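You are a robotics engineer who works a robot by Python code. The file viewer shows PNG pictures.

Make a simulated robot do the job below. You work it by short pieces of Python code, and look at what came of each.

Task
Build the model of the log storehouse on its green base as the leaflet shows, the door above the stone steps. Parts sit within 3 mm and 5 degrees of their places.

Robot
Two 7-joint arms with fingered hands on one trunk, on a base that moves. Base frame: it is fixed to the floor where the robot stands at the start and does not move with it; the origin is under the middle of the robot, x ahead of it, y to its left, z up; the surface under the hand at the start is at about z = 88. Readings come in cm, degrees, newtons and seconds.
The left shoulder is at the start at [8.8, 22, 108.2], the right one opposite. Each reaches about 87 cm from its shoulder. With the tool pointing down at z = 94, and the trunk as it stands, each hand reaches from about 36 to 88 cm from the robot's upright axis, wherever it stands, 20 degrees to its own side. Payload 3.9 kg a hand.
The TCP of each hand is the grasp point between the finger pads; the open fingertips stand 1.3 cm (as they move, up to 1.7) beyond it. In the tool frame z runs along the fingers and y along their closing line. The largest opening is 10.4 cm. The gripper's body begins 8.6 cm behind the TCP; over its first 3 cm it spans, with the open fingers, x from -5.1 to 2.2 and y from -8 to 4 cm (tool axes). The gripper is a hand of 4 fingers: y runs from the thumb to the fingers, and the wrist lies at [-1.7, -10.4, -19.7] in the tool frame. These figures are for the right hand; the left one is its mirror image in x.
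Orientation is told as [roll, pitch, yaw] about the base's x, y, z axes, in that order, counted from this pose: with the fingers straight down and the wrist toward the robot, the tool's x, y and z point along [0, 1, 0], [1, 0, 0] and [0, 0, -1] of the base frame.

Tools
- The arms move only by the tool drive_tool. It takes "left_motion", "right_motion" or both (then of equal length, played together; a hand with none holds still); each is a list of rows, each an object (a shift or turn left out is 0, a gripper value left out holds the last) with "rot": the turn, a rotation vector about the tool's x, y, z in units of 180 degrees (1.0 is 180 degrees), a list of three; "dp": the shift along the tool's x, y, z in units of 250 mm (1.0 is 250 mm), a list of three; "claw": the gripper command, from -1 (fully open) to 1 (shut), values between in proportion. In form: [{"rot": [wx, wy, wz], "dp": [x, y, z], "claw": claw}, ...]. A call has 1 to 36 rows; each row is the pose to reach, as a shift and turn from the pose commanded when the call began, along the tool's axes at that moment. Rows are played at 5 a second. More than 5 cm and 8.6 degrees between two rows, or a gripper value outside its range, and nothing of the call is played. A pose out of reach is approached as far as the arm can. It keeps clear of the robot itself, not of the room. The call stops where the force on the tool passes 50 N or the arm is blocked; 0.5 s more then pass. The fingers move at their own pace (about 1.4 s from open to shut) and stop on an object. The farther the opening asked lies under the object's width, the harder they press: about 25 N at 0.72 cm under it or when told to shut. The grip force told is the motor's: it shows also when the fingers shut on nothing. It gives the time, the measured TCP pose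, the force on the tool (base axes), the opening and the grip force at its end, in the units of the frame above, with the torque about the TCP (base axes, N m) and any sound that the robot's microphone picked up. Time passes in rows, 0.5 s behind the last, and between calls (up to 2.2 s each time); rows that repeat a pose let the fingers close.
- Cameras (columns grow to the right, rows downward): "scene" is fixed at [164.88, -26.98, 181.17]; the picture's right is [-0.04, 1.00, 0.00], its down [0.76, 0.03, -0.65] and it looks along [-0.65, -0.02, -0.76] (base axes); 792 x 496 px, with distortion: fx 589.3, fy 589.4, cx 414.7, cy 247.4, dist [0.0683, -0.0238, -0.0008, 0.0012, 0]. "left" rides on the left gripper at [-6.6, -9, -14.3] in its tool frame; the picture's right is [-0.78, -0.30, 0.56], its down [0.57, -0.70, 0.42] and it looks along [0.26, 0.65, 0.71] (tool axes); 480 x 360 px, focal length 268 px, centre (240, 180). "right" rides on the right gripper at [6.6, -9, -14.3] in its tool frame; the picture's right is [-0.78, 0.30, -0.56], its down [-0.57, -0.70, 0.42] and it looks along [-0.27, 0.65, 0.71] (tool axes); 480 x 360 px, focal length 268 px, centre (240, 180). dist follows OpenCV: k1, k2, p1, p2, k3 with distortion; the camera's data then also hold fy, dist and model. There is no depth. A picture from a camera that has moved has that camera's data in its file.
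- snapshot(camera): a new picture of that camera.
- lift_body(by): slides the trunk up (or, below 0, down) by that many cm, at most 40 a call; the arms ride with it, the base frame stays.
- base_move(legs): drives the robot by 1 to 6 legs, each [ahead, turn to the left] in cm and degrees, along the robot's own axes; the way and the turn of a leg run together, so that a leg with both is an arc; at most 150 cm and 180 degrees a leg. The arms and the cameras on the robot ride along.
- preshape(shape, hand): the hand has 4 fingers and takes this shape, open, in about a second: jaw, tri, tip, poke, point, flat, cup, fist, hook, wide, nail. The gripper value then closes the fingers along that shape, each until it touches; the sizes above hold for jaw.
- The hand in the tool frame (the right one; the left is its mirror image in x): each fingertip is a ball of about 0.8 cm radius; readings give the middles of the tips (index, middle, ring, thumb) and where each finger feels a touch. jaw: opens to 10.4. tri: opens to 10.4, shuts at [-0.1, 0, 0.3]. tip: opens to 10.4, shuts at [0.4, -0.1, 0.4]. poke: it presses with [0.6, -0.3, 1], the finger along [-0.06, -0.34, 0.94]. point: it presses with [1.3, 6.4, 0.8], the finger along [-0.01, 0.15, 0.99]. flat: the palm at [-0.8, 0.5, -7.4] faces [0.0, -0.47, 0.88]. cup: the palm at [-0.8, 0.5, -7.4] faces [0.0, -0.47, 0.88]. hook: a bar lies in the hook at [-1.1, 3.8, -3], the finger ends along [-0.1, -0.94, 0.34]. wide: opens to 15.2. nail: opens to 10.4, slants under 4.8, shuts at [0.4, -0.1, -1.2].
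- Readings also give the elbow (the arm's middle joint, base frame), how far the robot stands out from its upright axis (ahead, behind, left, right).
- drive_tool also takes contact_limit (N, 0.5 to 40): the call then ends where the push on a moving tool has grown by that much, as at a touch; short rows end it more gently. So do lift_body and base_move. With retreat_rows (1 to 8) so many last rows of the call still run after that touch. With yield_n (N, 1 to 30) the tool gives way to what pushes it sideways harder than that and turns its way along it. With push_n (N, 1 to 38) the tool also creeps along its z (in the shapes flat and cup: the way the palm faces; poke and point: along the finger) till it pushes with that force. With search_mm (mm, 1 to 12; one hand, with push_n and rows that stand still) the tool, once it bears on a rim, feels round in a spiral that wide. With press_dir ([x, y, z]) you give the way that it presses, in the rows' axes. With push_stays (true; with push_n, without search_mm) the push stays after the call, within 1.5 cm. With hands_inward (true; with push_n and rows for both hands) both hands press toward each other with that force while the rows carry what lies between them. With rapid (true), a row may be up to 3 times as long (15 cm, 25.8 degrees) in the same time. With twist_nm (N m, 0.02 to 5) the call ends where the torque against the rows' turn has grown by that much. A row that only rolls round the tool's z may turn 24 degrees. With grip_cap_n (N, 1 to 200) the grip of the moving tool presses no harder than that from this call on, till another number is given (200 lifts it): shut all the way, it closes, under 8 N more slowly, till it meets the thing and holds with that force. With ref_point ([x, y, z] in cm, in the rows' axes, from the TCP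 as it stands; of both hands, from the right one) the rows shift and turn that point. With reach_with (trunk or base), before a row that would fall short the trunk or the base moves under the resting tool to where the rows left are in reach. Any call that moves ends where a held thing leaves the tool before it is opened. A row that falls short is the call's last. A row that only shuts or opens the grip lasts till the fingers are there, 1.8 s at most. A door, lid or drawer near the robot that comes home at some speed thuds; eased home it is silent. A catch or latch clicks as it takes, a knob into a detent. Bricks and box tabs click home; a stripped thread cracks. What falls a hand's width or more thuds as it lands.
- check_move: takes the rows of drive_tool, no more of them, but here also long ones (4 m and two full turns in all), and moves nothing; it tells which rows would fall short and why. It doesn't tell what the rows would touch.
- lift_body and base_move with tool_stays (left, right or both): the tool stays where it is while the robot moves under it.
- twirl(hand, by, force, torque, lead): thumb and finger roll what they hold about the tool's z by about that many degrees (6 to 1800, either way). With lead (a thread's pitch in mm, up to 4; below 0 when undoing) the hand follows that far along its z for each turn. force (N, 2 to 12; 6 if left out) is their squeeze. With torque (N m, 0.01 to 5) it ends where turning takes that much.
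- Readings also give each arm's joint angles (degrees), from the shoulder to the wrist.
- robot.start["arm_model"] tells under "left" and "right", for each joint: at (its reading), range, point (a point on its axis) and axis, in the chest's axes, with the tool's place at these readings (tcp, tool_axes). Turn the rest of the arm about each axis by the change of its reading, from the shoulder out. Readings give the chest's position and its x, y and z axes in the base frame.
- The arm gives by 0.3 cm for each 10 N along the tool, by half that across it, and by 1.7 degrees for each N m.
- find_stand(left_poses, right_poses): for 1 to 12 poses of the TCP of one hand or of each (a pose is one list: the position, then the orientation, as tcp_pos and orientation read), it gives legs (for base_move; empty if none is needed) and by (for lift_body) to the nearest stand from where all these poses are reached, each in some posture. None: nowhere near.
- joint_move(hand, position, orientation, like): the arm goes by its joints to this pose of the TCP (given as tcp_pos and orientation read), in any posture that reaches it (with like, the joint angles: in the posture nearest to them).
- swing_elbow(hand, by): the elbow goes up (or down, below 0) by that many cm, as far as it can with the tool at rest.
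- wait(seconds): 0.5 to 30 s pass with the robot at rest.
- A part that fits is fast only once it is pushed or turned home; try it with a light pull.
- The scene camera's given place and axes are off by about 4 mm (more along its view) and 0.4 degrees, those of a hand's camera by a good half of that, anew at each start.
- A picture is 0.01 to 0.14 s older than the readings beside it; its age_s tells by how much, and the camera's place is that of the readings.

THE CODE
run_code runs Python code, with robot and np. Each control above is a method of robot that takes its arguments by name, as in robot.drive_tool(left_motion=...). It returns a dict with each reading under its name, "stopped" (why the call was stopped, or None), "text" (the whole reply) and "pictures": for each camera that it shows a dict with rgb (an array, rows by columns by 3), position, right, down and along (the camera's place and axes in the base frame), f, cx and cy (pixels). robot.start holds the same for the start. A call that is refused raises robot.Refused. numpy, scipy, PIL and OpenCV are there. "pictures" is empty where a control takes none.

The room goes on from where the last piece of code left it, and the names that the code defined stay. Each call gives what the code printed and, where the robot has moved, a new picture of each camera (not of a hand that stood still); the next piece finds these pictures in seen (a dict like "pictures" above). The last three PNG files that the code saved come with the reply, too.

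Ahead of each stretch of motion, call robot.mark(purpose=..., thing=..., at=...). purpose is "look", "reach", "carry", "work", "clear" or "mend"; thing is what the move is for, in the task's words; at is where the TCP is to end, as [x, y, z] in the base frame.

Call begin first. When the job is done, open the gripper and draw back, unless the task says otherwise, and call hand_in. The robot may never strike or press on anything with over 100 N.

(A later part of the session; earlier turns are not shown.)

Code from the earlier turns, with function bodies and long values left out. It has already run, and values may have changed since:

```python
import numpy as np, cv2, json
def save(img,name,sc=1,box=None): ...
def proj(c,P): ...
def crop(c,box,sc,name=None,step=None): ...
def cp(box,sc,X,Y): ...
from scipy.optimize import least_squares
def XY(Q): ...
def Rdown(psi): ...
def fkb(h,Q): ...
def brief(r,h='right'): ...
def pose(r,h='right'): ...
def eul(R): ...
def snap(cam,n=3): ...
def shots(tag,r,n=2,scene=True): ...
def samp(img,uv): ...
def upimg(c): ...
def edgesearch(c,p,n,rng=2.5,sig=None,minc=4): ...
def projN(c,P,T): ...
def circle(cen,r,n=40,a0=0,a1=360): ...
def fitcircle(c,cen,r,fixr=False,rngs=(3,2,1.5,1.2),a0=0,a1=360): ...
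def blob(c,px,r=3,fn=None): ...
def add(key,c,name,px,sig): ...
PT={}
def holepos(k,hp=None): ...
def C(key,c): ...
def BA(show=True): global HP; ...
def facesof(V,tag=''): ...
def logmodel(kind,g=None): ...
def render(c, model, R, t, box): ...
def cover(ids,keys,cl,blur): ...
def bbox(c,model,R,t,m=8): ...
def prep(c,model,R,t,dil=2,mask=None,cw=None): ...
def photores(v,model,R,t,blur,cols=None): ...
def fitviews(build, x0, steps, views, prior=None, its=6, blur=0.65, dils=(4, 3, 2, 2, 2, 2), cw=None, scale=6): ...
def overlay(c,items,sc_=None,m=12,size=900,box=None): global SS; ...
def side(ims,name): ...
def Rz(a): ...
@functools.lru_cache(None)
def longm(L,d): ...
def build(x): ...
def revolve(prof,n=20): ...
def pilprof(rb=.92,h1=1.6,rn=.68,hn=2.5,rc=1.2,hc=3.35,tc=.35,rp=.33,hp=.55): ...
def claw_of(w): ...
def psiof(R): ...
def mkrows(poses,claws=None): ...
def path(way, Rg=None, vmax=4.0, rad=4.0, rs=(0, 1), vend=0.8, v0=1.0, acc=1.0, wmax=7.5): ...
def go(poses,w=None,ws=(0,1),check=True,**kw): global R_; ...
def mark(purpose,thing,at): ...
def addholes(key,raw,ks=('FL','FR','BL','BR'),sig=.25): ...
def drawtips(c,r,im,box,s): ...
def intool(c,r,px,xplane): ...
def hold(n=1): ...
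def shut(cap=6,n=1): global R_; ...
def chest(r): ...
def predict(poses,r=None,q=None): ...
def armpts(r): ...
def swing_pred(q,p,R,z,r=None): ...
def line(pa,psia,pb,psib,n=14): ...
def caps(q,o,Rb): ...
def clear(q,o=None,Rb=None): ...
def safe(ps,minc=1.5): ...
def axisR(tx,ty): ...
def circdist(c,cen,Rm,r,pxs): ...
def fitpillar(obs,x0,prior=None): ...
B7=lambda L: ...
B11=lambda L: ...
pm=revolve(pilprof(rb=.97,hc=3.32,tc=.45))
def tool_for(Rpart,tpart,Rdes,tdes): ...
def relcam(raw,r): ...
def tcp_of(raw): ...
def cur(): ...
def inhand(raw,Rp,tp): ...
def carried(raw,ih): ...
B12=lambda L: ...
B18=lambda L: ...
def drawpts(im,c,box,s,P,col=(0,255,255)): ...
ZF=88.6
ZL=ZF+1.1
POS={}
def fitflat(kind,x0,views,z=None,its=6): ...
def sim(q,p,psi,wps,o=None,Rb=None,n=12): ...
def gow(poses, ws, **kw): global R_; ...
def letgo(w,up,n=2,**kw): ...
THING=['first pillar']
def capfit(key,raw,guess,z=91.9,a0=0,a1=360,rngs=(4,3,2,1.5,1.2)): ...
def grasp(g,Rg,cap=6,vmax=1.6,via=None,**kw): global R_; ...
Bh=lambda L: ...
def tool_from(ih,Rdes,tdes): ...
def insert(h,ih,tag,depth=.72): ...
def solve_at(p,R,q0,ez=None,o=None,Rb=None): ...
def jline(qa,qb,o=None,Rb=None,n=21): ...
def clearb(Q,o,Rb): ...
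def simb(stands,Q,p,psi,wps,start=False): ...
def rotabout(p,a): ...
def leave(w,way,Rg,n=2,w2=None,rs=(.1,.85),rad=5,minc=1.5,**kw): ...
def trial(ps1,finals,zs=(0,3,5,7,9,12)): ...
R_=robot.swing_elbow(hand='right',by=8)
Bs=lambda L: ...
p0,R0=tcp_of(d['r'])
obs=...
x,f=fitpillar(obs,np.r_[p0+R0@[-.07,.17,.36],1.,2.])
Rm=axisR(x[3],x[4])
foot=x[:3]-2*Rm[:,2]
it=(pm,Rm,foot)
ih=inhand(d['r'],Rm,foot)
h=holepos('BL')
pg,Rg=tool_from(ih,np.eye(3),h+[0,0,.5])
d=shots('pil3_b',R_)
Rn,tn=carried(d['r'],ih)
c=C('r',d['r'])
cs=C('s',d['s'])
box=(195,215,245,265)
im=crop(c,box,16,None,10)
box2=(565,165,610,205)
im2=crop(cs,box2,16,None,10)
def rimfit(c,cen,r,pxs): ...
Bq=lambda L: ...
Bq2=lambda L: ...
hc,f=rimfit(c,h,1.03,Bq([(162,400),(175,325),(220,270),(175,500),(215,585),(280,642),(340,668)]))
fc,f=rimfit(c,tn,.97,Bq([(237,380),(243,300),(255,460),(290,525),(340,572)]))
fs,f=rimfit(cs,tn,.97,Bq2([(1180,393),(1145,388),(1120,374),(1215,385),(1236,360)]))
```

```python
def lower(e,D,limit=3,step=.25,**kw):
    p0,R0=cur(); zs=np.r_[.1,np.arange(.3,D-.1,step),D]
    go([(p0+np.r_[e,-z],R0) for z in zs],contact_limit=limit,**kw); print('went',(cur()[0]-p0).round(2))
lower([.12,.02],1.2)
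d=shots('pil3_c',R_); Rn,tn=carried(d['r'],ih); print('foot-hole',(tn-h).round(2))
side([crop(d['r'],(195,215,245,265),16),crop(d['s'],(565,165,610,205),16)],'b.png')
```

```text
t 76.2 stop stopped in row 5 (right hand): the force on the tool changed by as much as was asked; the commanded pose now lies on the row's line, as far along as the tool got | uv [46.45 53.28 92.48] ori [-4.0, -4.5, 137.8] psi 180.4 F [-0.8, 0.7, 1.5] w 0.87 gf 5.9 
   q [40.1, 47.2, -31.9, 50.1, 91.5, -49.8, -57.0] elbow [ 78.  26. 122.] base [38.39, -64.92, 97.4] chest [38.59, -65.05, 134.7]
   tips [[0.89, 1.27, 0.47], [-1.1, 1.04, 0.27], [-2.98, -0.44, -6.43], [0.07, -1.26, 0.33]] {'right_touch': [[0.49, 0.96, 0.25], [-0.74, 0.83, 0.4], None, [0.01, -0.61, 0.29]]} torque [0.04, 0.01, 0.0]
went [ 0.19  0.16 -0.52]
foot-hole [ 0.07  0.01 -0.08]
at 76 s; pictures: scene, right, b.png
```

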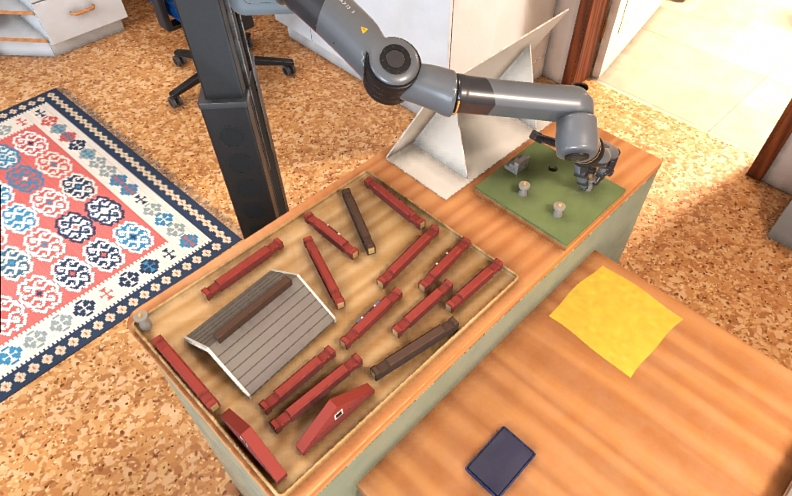

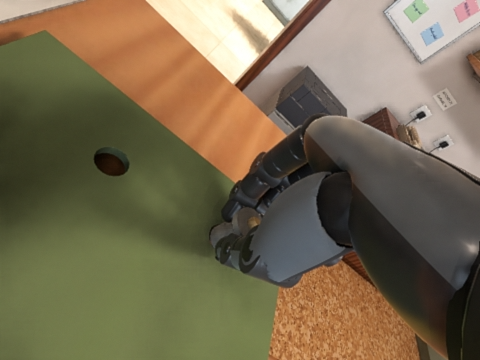

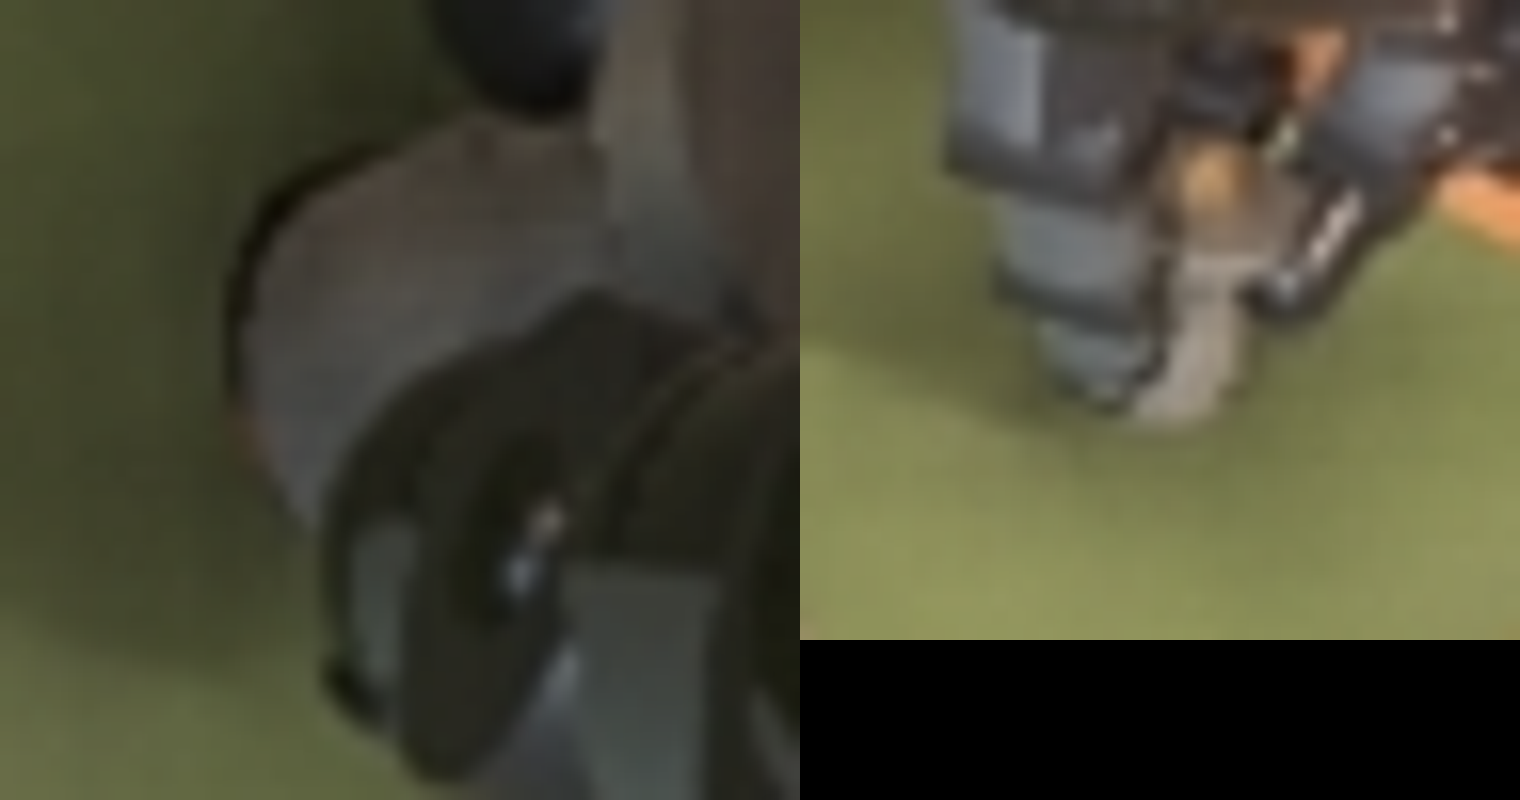

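```python
c=C('r',d['r'])
hc,f=rimfit(c,h,1.03,Bq([(223,330),(232,265),(268,195),(320,158),(380,142),(227,410),(255,475)])); print('hole',hc.round(2),f)
fc,f=rimfit(c,h,.97,Bq([(243,340),(255,275),(295,212),(250,420),(282,487)])); print('foot',fc.round(2),f,(hc-fc).round(2))
e=np.clip(hc-fc,-.15,.15); p0,R0=cur()
go([(p0+np.r_[e,-z],R0) for z in (-.1,-.02,.2,.45,.68)],contact_limit=3); print((cur()[0]-p0).round(2))
d=shots('pil3_d',R_); Rn,tn=carried(d['r'],ih); print('foot-hole',(tn-h).round(2))
side([crop(d['r'],(195,215,245,265),16),crop(d['s'],(565,165,610,205),16)],'b.png')
```

```text
hole [46.05 53.21] [-0.2 -0.3 -0.1  0.   0.5  0.3  0.4 -0.1 -0.3]
foot [46.1  53.29] [-0.1 -0.1  0.   0.1 -0.   0.1 -0. ] [-0.05 -0.09]
t 77.7 stop None | uv [46.36 53.16 91.85] ori [-4.0, -4.6, 137.8] psi 180.4 F [-0.4, 1.6, 0.9] w 0.89 gf 6.1 
   q [40.3, 46.2, -31.7, 48.3, 91.6, -49.6, -58.4] elbow [ 77.  26. 121.] base [38.39, -64.92, 97.4] chest [38.56, -65.08, 134.7]
   tips [[0.89, 1.27, 0.47], [-1.11, 1.15, 0.41], [-2.98, -0.44, -6.43], [-0.06, -1.17, 0.31]] {'right_touch': [[0.48, 0.79, 0.44], [-0.73, 0.82, 0.34], None, [-0.07, -0.65, 0.19]]} torque [0.02, 0.03, 0.0]
[-0.   -0.03 -0.59]
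foot-hole [ 0.07 -0.02 -0.67]
at 78 s; pictures: scene, right, b.png
```

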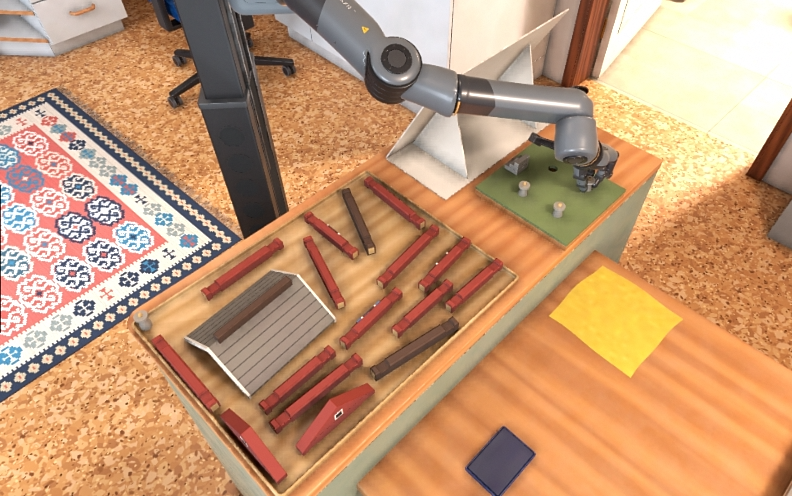

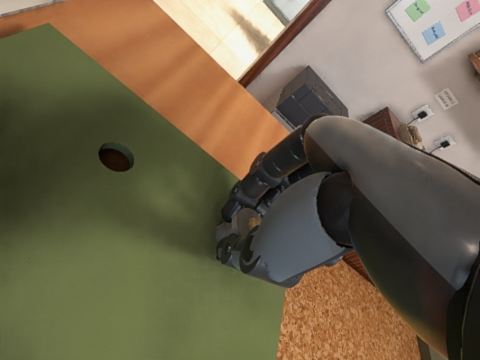

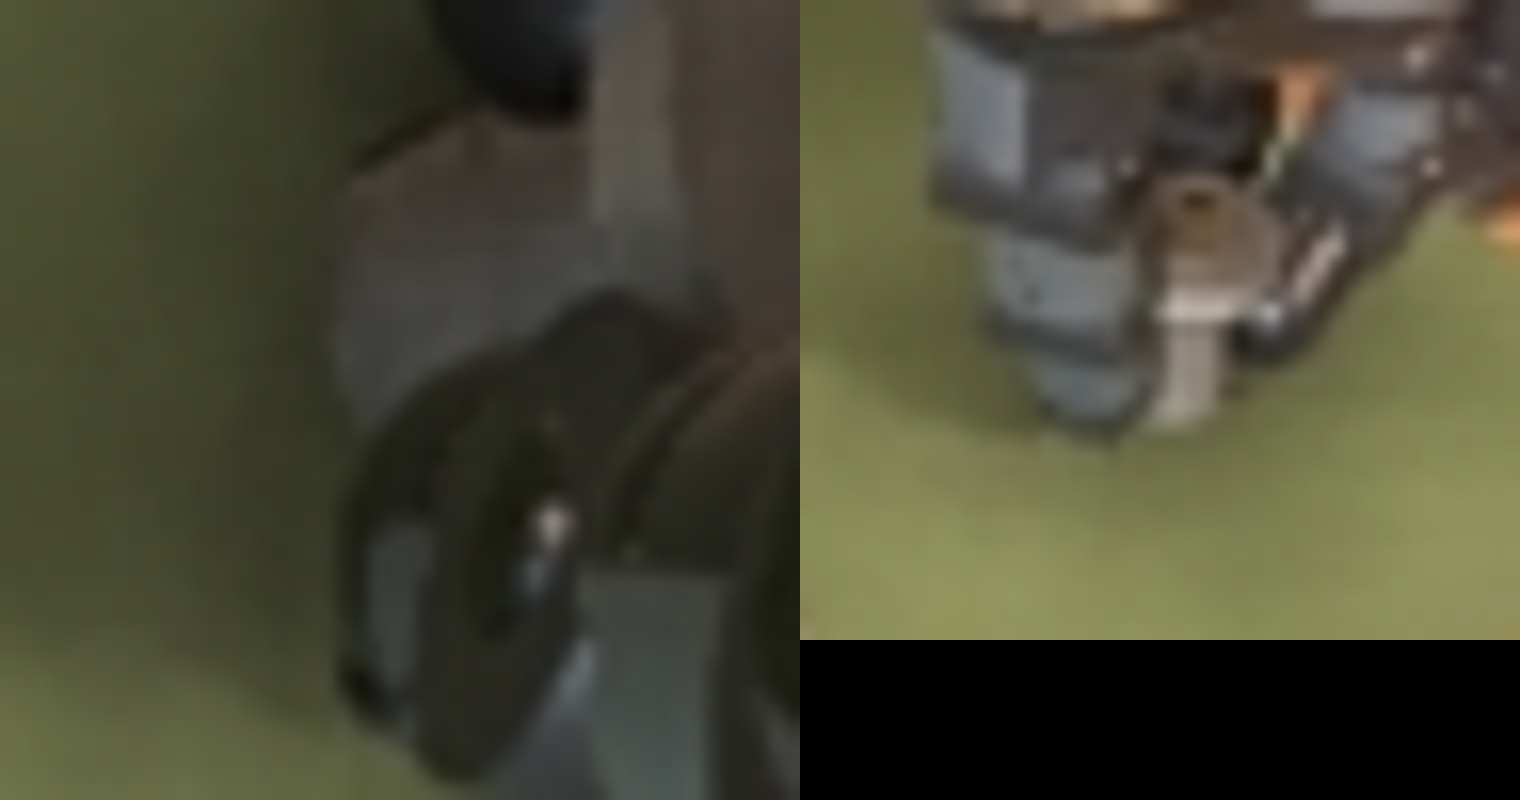

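```python
def test(ps):
    pr=predict(ps); Qs=np.array([R_['right_joint angles']]+[a[0] for a in pr])
    print('pred',pr[-1][0].round(0),'err %.1f clear %.1f'%(max(a[1] for a in pr),min(clear(a[0]) for a in pr)),'rows',len(ps),'dq',np.abs(np.diff(Qs,axis=0)).max().round(0),'min|j6|',np.abs(Qs[:,5]).min().round(0),'|',robot.check_move(right_motion=mkrows(ps))['text'].split('right fingertips')[0].strip()[:220])
p0,R0=cur()
for psi in(110,125):
  Rg=Rdown(psi); g=np.r_[PT['cap4'][:2],ZF+2.4]-Rg@[.08,.15,0]
  for mid in([100,40,103],[105,50,103]):
    test([(p0,R0)]*2+path([p0+[0,0,9],mid,g+[-3,4,11],g+[0,0,4.5]],Rg,v0=.5,rs=(.1,.85),rad=6))
```

```text
pred [-59.  19.  75.  73.  96. -73. -73.] err 0.1 clear 2.8 rows 31 dq 20.0 min|j6| 27.0 | every row is in reach
pred [-60.  19.  74.  73.  97. -73. -73.] err 0.2 clear 2.8 rows 33 dq 13.0 min|j6| 36.0 | every row is in reach
pred [-59.  26.  74.  63. 100. -82. -88.] err 0.1 clear 2.8 rows 31 dq 18.0 min|j6| 31.0 | every row is in reach
pred [-59.  26.  73.  63. 101. -82. -88.] err 0.3 clear 2.8 rows 33 dq 12.0 min|j6| 41.0 | every row is in reach
at 78 s; pictures: scene
```

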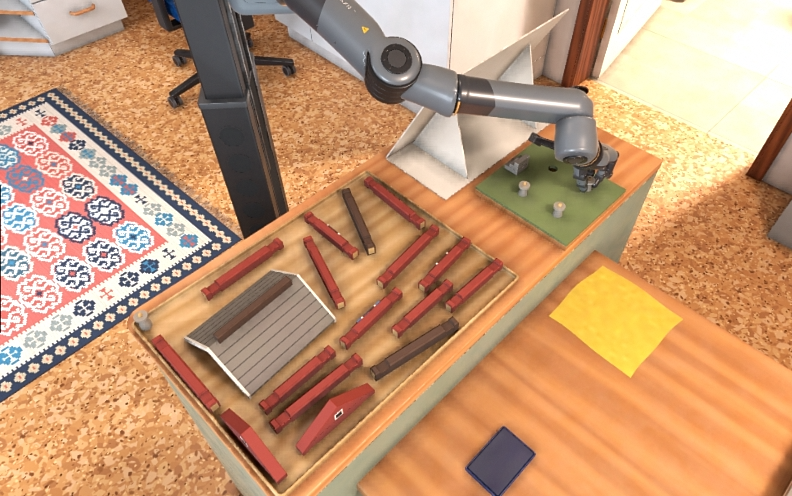

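```python
Rg=Rdown(120); g=np.r_[PT['cap4'][:2],ZF+2.4]-Rg@[.08,.15,0]
THING[0]='fourth pillar'; mark('reach',THING[0],g)
leave(3.4,[9,[104,47,103],g+[-3,4,11],g+[0,0,4.5]],Rg,rad=6)
d=shots('pil4_hover',R_); print('tcp',cur()[0].round(2),'aim',(g+[0,0,4.5]).round(2))
x,m,px=capfit('r',d['r'],PT['cap4'],z=91.95); print(x,m)
c=C('r',d['r']); side([overlay(c,[(pm,np.eye(3),np.r_[x[:2],ZF+.03])],8,box=(170,200,260,290)),crop(d['s'],(500,150,610,230),8)],'a.png')
```

```text
pred q [-60.  24.  74.  66. 100. -79. -83.] err 0.1 clear 2.8 rows 32 max dq 14.0
t 85.5 stop None | uv [130.89  15.28  95.64] ori [-0.1, -0.1, 77.0] psi 119.6 F [-0.6, -0.7, 0.9] w 3.55 gf 0.1 
   q [-50.5, 20.3, 86.8, 68.7, 85.8, -87.4, -81.8] elbow [106.  -8. 119.] base [38.39, -64.92, 97.4] chest [38.61, -65.1, 134.67]
   tips [[0.86, 2.5, 0.36], [-1.07, 2.42, 0.42], [-2.99, -0.75, -5.35], [0.05, -2.68, 0.33]] {}
tcp [130.8   15.31  95.6 ] aim [130.98  15.77  95.5 ]
[130.91628696  15.79260242   1.19977462] 0.1004110047813667
at 85 s; pictures: scene, right, a.png
```

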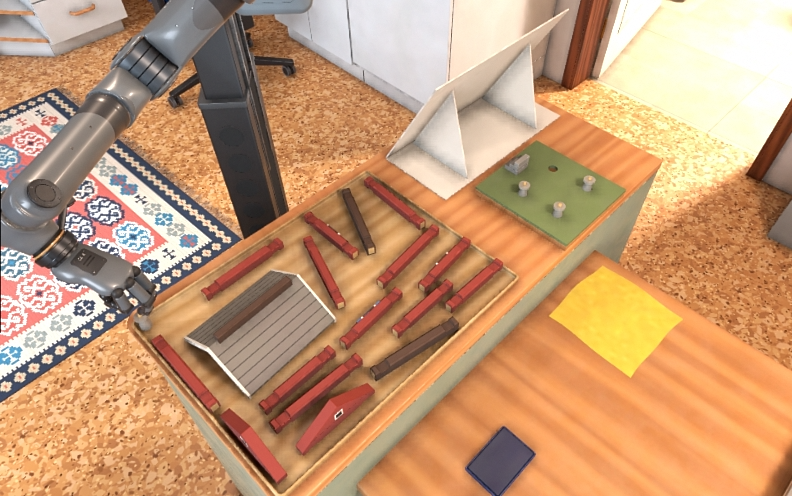

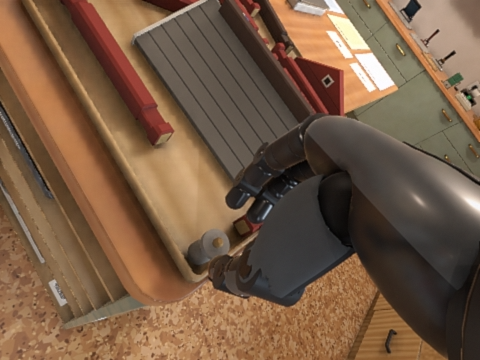

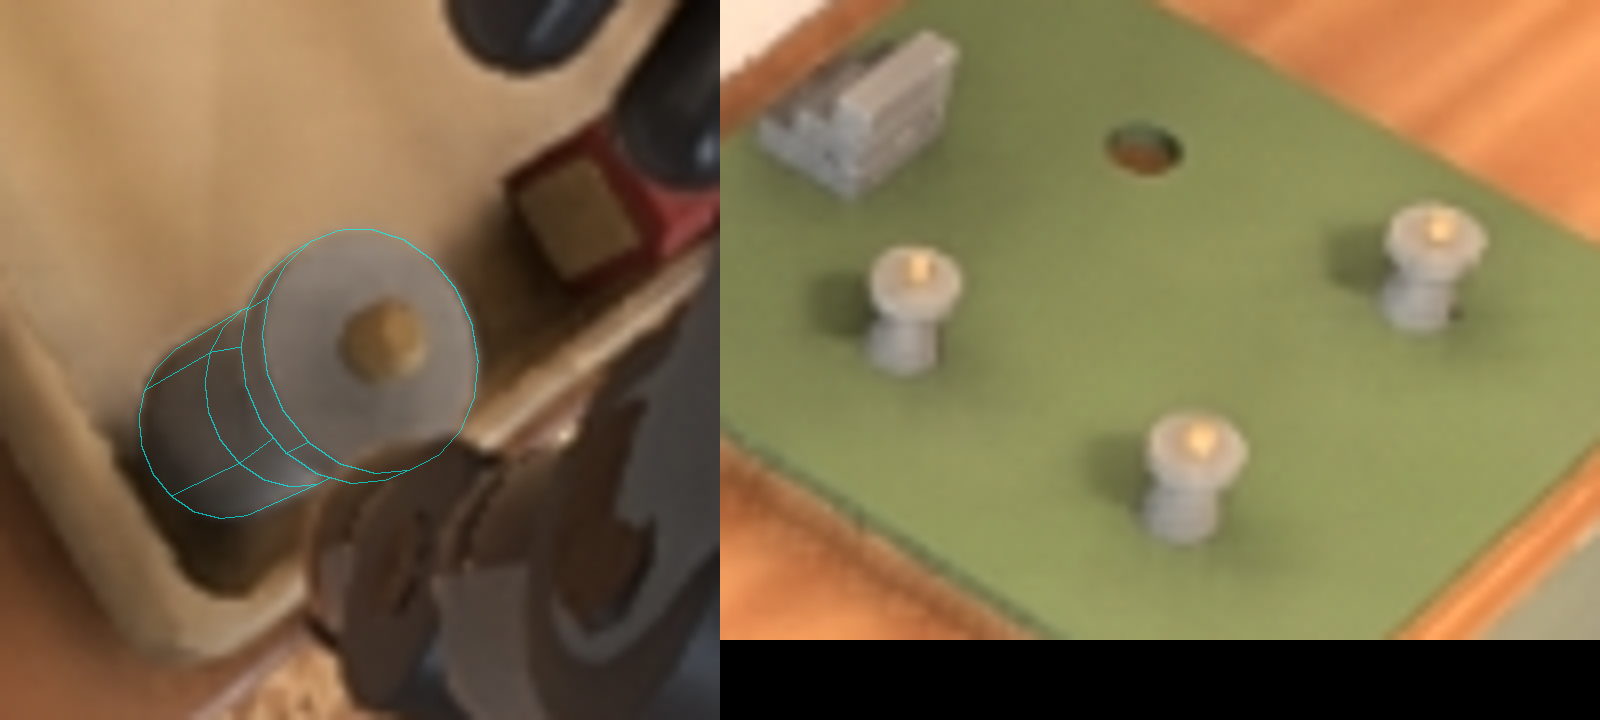

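```python
g=np.r_[x[:2],ZF+2.4]-Rg@[.08,.1,0]
grasp(g,Rg,via=g+[0,0,2.8])
d=shots('pil4_grip',R_); c=C('r',d['r'])
side([overlay(c,[(pm,np.eye(3),np.r_[x[:2],ZF+.03])],10,box=(195,195,270,270))],'a.png')
```

```text
t 88.1 stop None | uv [131.08  15.84  91.16] ori [-0.2, 0.5, 77.4] psi 120.0 F [-0.5, 0.1, -0.2] w 0.66 gf 3.7 
   q [-47.4, 23.9, 84.4, 58.6, 84.2, -84.0, -88.2] elbow [106.  -6. 119.] base [38.39, -64.92, 97.4] chest [38.59, -65.1, 134.67]
   tips [[0.79, 1.07, 0.55], [-1.07, 0.8, 0.37], [-2.99, -0.75, -5.35], [-0.07, -1.74, 0.3]] {'right_touch': [[0.53, 0.71, 0.07], [-0.56, 0.43, 0.33], None, [-0.05, -1.1, 0.01]]}
   at [130.95  15.7   91.07] aim [131.04  15.75  91.  ]
at 88 s; pictures: scene, right, a.png
```

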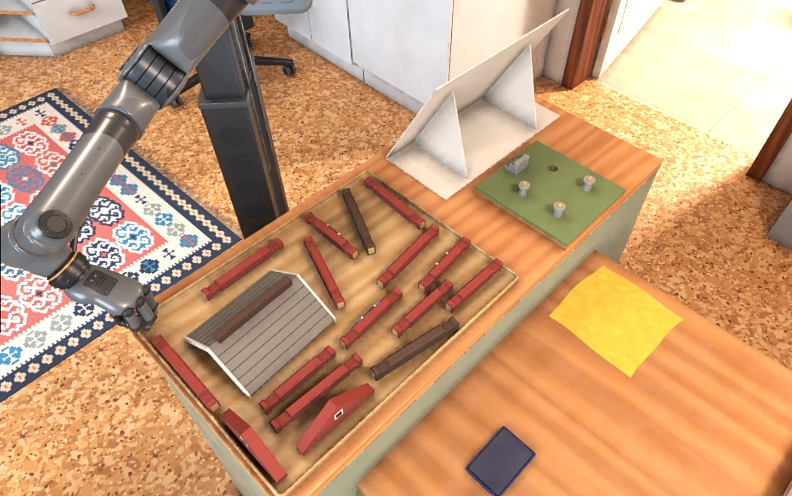

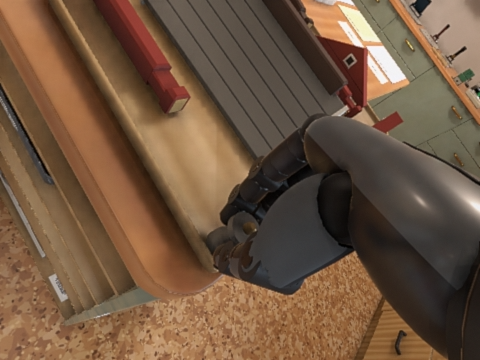

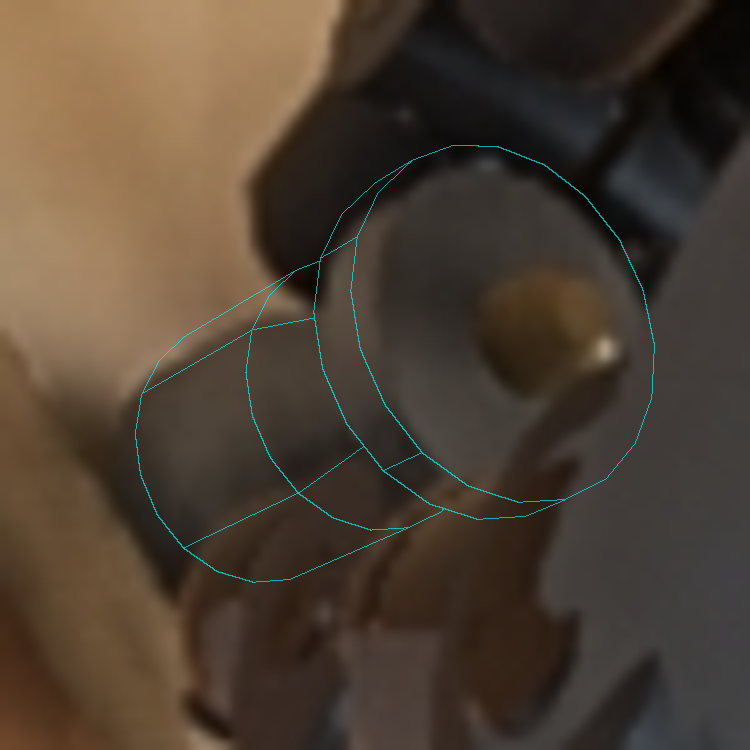

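```python
p0,R0=cur(); h=holepos('FL'); Rg=Rdown(180); mark('carry',THING[0],h+[0,0,1.6])
go(safe(path([p0+[0,0,8],[116,29,104],[85,43,102],h+[11,3.5,9]],Rg,rad=6,rs=(.05,.9),v0=.6)))
p0,R0=cur()
for psi in(180,195): trial([(p0,R0)],[(h+[0,0,7],Rdown(psi)),(h+[0,0,1.6],Rdown(psi))],(7,10,12))
d=shots('pil4_via',R_)
c=C('r',d['r']); cs=C('s',d['s']); pxs=proj(cs,XY(p0)); bx=(int(pxs[0])-22,int(pxs[1])-20); print(bx)
side([crop(c,(195,195,270,270),11,None,10),crop(cs,(bx[0],bx[1],bx[0]+45,bx[1]+40),16,None,10)],'a.png')
```

```text
pred q [ 14.  40.   9.  87.  64. -79. -44.] err 0.0 clear 5.3 rows 26 max dq 8.0
t 93.9 stop None | uv [57.11 47.85 99.65] ori [-0.1, -0.3, 137.4] psi 180.0 F [1.5, 0.0, 0.0] w 0.6 gf 6.1 
   q [13.6, 39.9, 9.5, 87.1, 63.8, -79.9, -44.2] elbow [ 86.  20. 114.] base [38.39, -64.92, 97.4] chest [38.59, -65.1, 134.73]
   tips [[0.83, 0.95, 0.53], [-1.07, 0.8, 0.37], [-2.95, -0.38, -6.36], [-0.05, -1.58, 0.34]] {'right_touch': [[0.45, 0.68, 0.2], [-0.68, 0.47, 0.18], None, [-0.03, -0.99, 0.14]]} torque [-0.01, -0.01, 0.0]
to via: err 0.0 clear 5.3 elbow z 114 [ 13.  40.  10.  87.  64. -80. -44.] 1
  swing 7 err 0.0 clear 0.8 [ 25.  46. -24.  76.  71. -54. -34.]
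  swing 10 err 0.0 clear 1.8 [ 27.  51. -32.  77.  77. -50. -32.]
  swing 12 err 0.0 clear 2.5 [ 30.  54. -37.  77.  81. -47. -31.]
to via: err 0.0 clear 5.3 elbow z 114 [ 13.  40.  10.  87.  64. -80. -44.] 1
  swing 7 err 0.0 clear 0.7 [ 31.  45. -24.  67.  81. -63. -55.]
  swing 10 err 0.0 clear 1.8 [ 33.  48. -30.  67.  87. -59. -55.]
  swing 12 err 0.0 clear 2.5 [ 34.  51. -35.  68.  91. -57. -55.]
(520, 148)
at 94 s; pictures: scene, right, a.png
```

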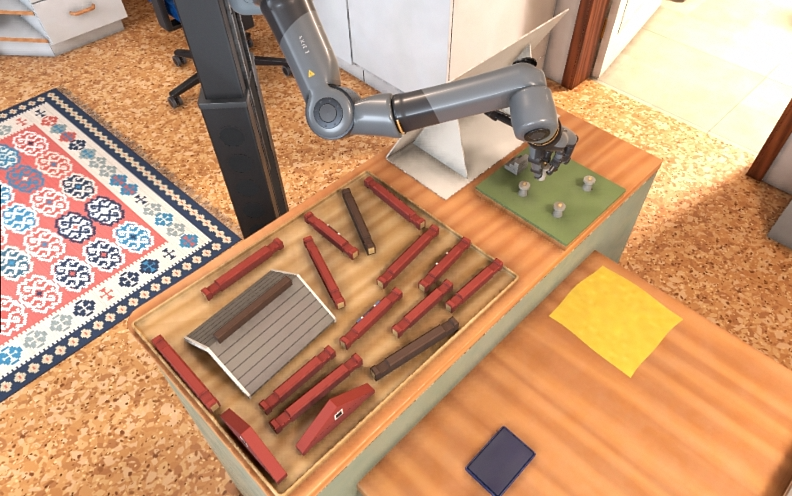

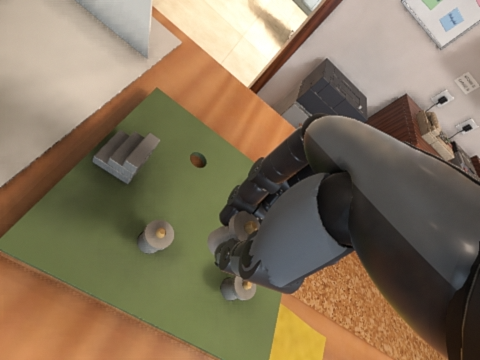

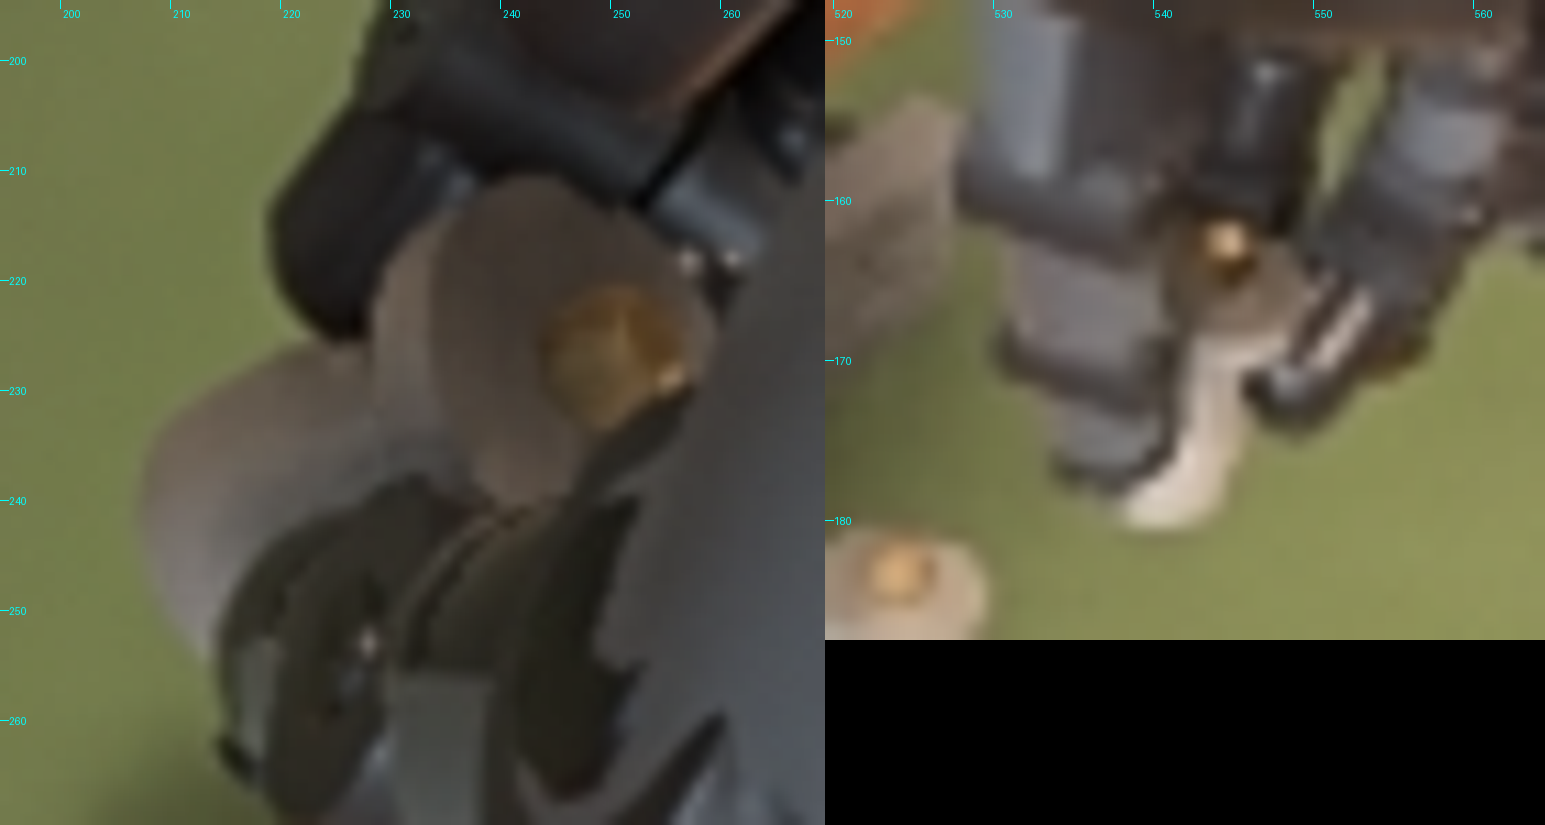

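```python
Bs=lambda L:[cp(bx,16,p[0]-825,p[1]) for p in L]
p0,R0=tcp_of(d['r'])
obs=[(c,3.32,1.2,Bh([(530,174),(475,192),(435,260),(431,340),(452,425),(497,492),(610,197),(680,255),(716,330)])),(c,2.87,1.2,Bh([(370,320),(371,390),(402,238)])),(c,0.0,.97,Bh([(137,515),(147,455),(147,580),(180,637),(208,660)])),(c,3.75,0,Bh([(615,357)])),
     (cs,3.75,0,Bs([(1229,250)])),(cs,0,.97,Bs([(1165,528),(1128,520),(1205,516)])),(cs,3.32,1.2,Bs([(1240,340),(1200,333),(1285,328)]))]
x,f=fitpillar(obs,np.r_[p0+R0@[-.03,-.15,.4],1.,2.]); Rm=axisR(x[3],x[4]); foot=x[:3]-2*Rm[:,2]; print(x.round(2),f.round(1),'neck in tool',(R0.T@(x[:3]-p0)).round(2))
ih=inhand(d['r'],Rm,foot); h=holepos('FL')
R_=robot.swing_elbow(hand='right',by=12); brief(R_)
pg,Rg=tool_from(ih,np.eye(3),h+[0,0,.5])
go(safe(path([pg+[0,0,5.5],pg],Rg,rad=4,vmax=2.5,vend=.3,acc=.5,rs=(0,.7))))
d=shots('pil4_b',R_); Rn,tn=carried(d['r'],ih); print('foot-hole',(tn-h).round(2),'axis',Rn[:,2].round(3))
c=C('r',d['r']); cs=C('s',d['s']); box=(195,215,245,265); im=crop(c,box,16,None,10)
box2=(530,145,575,185); im2=crop(cs,box2,16,None,10); drawpts(im2,cs,box2,16,circle(h,1.03,24)[0]); side([im,im2],'b.png')
```

```text
[57.22 47.8  99.33 -4.92  3.45] [ 0.2  0.1 -0.6 -0.7 -0.4 -0.6  0.4  0.8  0.3  0.5  0.7  0.5 -0.2 -0.1
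  0.1  0.3  0.1  1.4 -1.4 -0.3 -0.   0.1 -0.   0.1 -0.  -0.1 -0.1 -0.2
  0.1  0.3] neck in tool [-0.07 -0.1   0.32]
t 95.2 stop None | uv [57.14 47.87 99.64] ori [-0.2, -0.3, 137.4] psi 180.0 F [0.0, 0.0, 0.4] w 0.6 gf 6.1 
   q [15.8, 70.5, -20.7, 88.6, 94.1, -53.8, -38.5] elbow [ 92.  25. 125.] base [38.39, -64.92, 97.4] chest [38.6, -65.09, 134.66]
pred q [ 24.  55. -32.  84.  78. -42. -32.] err 0.0 clear 2.1 rows 10 max dq 3.0
t 97.7 stop None | uv [46.14 44.14 92.93] ori [-3.5, -5.1, 137.6] psi 180.2 F [-0.1, -1.0, 0.3] w 0.66 gf 5.7 
   q [23.9, 55.3, -32.4, 83.2, 78.0, -42.2, -31.9] elbow [ 86.  24. 120.] base [38.39, -64.92, 97.4] chest [38.59, -65.19, 134.68]
   tips [[0.83, 0.95, 0.53], [-1.04, 0.9, 0.41], [-2.95, -0.38, -6.36], [-0.01, -1.58, 0.25]] {'right_touch': [[0.34, 0.66, 0.3], [-0.58, 0.5, 0.26], None, [-0.08, -0.98, 0.03]]} torque [0.01, 0.01, 0.03]
foot-hole [ 0.13 -0.06  0.42] axis [-0.004 -0.     1.   ]
at 98 s; pictures: scene, right, b.png
```

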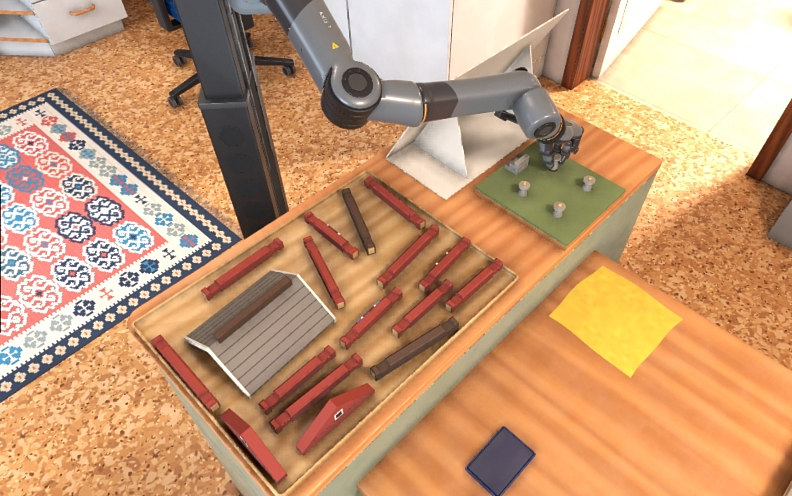

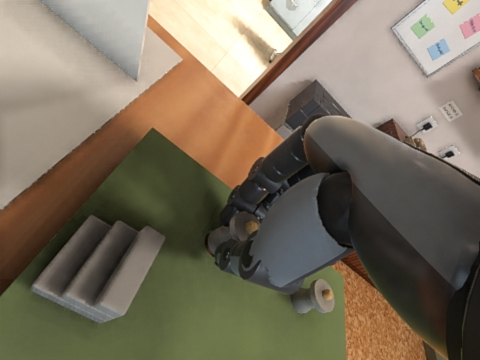

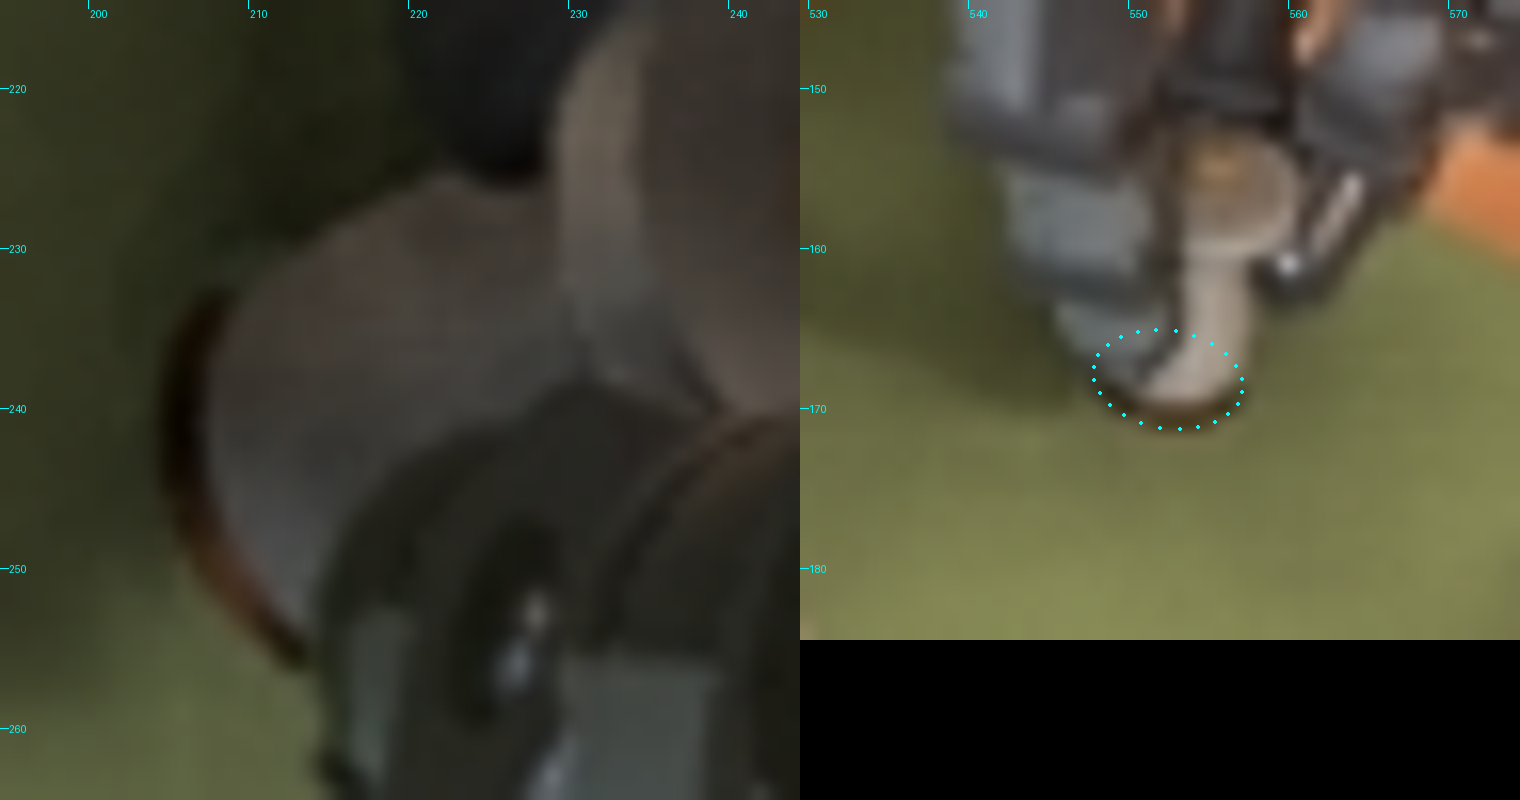

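```python
Bq2=lambda L:[cp((530,145),16,p[0]-800,p[1]) for p in L]
hc,f=rimfit(c,h,1.03,Bq([(160,420),(170,345),(205,290),(170,510),(200,575),(250,635),(300,670)])); print('hole in cam',hc.round(2),f,h.round(2))
fc,f=rimfit(c,tn,.97,Bq([(203,420),(215,340),(212,500),(245,570),(300,642)])); print('foot in cam',fc.round(2),tn.round(2),f)
fs,f=rimfit(cs,tn,.97,Bq2([(1180,402),(1145,397),(1215,392),(1238,368)])); print('foot in scene',fs.round(2),f)
e=.6*(hc-fc)+.4*(h[:2]-fs)+[0,-.06]; print(e)
lower(e,tn[2]-h[2]+.73)
d=shots('pil4_c',R_); Rn,tn=carried(d['r'],ih); print('foot-hole',(tn-h).round(2))
side([crop(d['r'],(195,215,245,265),16),crop(d['s'],box2,16)],'b.png')
```

```text
hole in cam [46.06 44.31] [-0.2  0.1  0.1 -0.  -0.   0.   0.1 -0.1  0. ] [46.1  44.3  90.35]
foot in cam [46.23 44.27] [46.23 44.24 90.77] [-0.2  0.2 -0.1 -0.2  0.3  0.   0.1]
foot in scene [46.16 44.22] [-0.1 -0.1 -0.1  0.1 -0.2 -0.1]
[-0.12906515 -0.00704507]
t 99.4 stop None | uv [46.06 44.25 91.9 ] ori [-3.5, -5.1, 137.6] psi 180.2 F [-0.4, 1.1, 0.1] w 0.67 gf 5.3 
   q [24.3, 53.9, -33.0, 81.1, 78.0, -41.6, -33.1] elbow [ 86.  25. 120.] base [38.39, -64.92, 97.4] chest [38.6, -65.19, 134.68]
   tips [[0.83, 0.95, 0.53], [-1.1, 0.82, 0.2], [-2.95, -0.38, -6.36], [-0.01, -1.58, 0.25]] {'right_touch': [[0.41, 0.62, 0.23], [-0.54, 0.48, 0.3], None, [-0.02, -0.91, 0.09]]} torque [0.02, -0.05, 0.01]
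went [-0.23  0.05 -1.21]
foot-hole [-0.1  -0.02 -0.79]
at 99 s; pictures: scene, right, b.png
```

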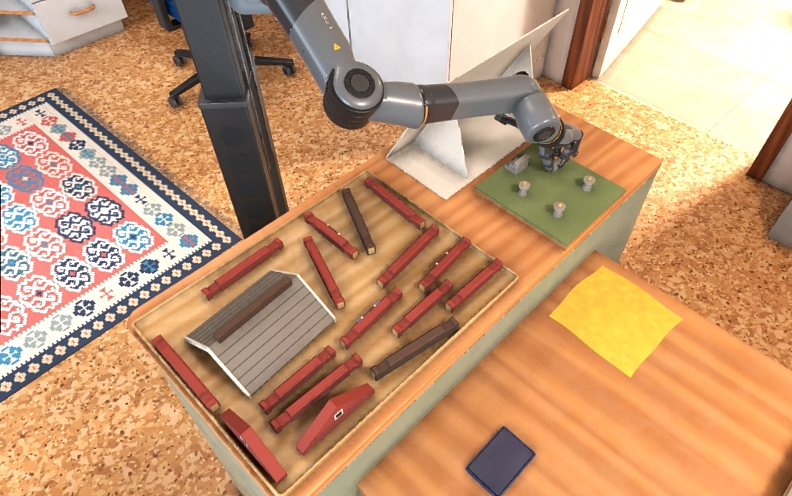

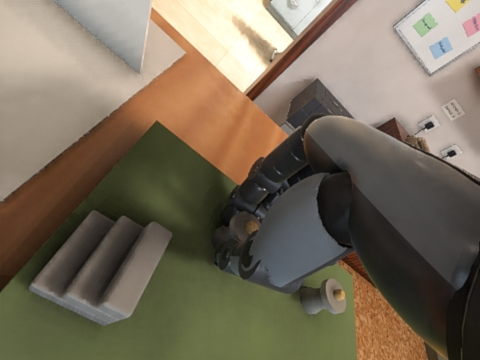

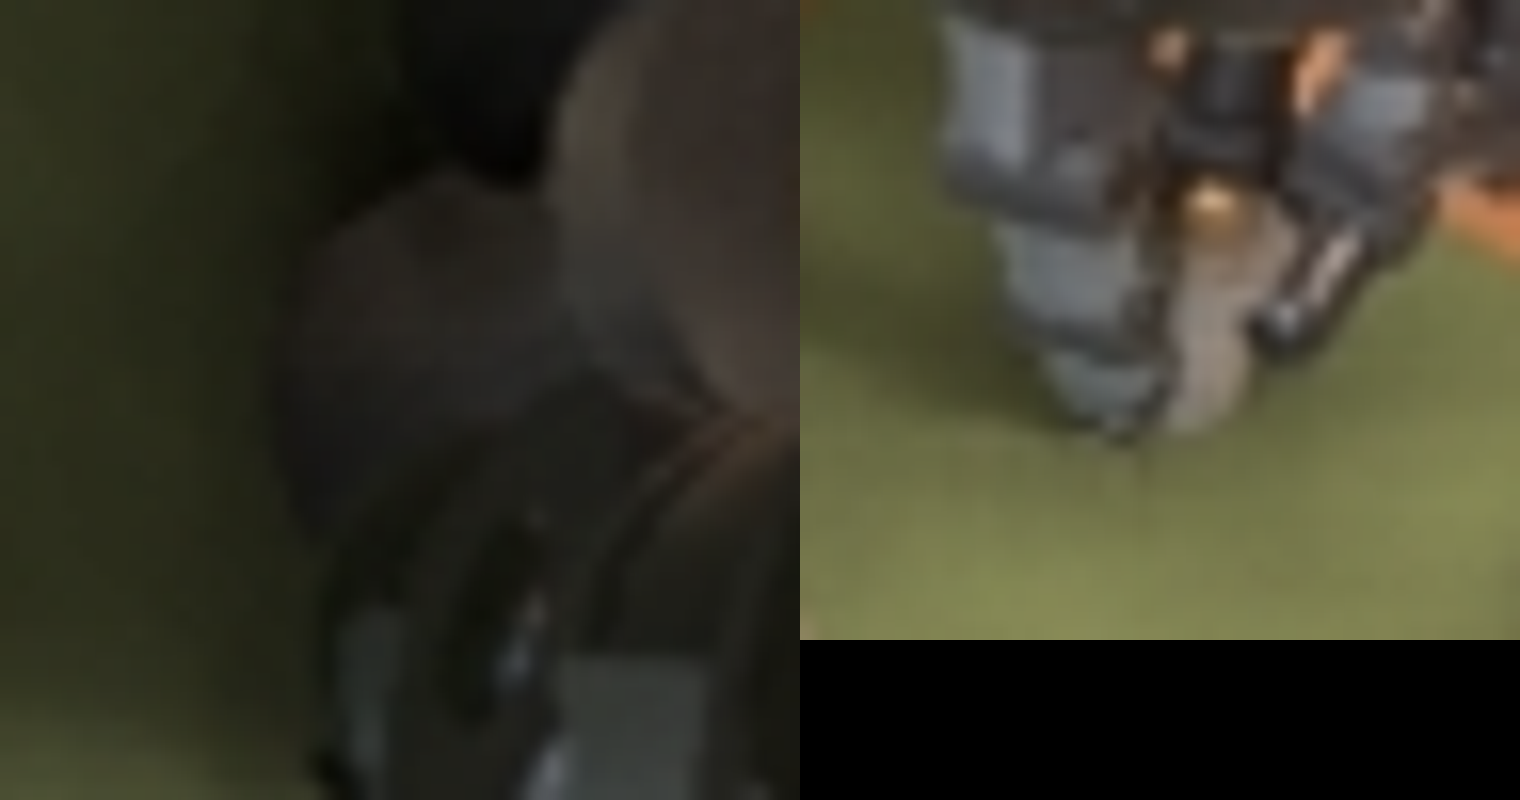

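```python
def grip_pose(k,psi,xo=0.,dz=.25,yo=0.):
    # tool pose that has the log's middle at tool x=xo; the tips' middles dz above the log's axis
    u,v,a=POS[k]; psi=a+90+180*np.round((psi-a-90)/180); R=Rdown(psi)
    return np.array([u,v,ZL+dz+.36])-R@[xo,yo,0],R
p0,R0=cur()
g,Rg=grip_pose('sillB',80,2.5,yo=-.05); print(g,psiof(Rg))
test([(p0,R0)]*2+path([p0+[0,0,9],g+[-8,0,10],g+[0,0,4]],Rg,v0=.5,rs=(.15,.9),rad=6))
g2,Rg2=grip_pose('sillA',155,0,yo=-.05); print(g2,psiof(Rg2))
test([(p0,R0)]*2+path([p0+[0,0,9],[75,42,100],g2+[0,3,7],g2+[0,0,4]],Rg2,v0=.5,rs=(.15,.9),rad=6))
```

```text
[103.08097997  53.85255292  90.31      ] 79.83180446346326
pred [-42.  62.  19.  85.  42. -38.  53.] err 0.0 clear 1.7 rows 24 dq 11.0 min|j6| 27.0 | every row is in reach
[87.07989638 24.23774828 90.31      ] 155.38076470083172
pred [-63.  21.  31. 135.  72. -56. -46.] err 0.4 clear 1.7 rows 20 dq 14.0 min|j6| 30.0 | every row is in reach
at 99 s; pictures: scene
```

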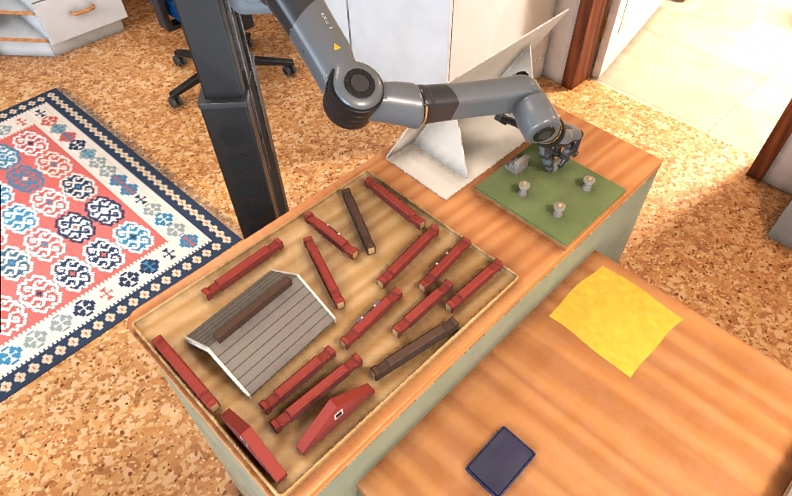

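```python
THING[0]='first sill log'; mark('reach',THING[0],g)
leave(3.4,[9,g+[-8,0,10],g+[0,0,4]],Rg,w2=2.8,rs=(.15,.9),rad=6)
d=shots('sillB_hover',R_); print('tcp',cur()[0].round(2),'aim',(g+[0,0,4]).round(2))
save(d['r']['rgb'],'a.png',3); crop(d['s'],(500,140,610,230),8).save('b.png')
```

```text
pred q [-42.  62.  19.  85.  42. -38.  53.] err 0.0 clear 1.7 rows 24 max dq 11.0
t 105.6 stop None | uv [103.39  53.85  94.31] ori [0.2, 0.2, 37.3] psi 79.9 F [0.7, -0.2, -0.5] w 2.84 gf 0.1 
   q [-42.1, 61.3, 19.4, 84.9, 42.6, -38.0, 51.0] elbow [107.  10. 125.] base [38.39, -64.92, 97.4] chest [38.61, -65.11, 134.66]
   tips [[0.89, 2.21, 0.4], [-1.07, 2.06, 0.38], [-2.96, -0.69, -5.4], [0.03, -2.16, 0.39]] {}
tcp [103.19  53.98  94.35] aim [103.08  53.85  94.31]
at 106 s; pictures: scene, right, a.png, b.png
```

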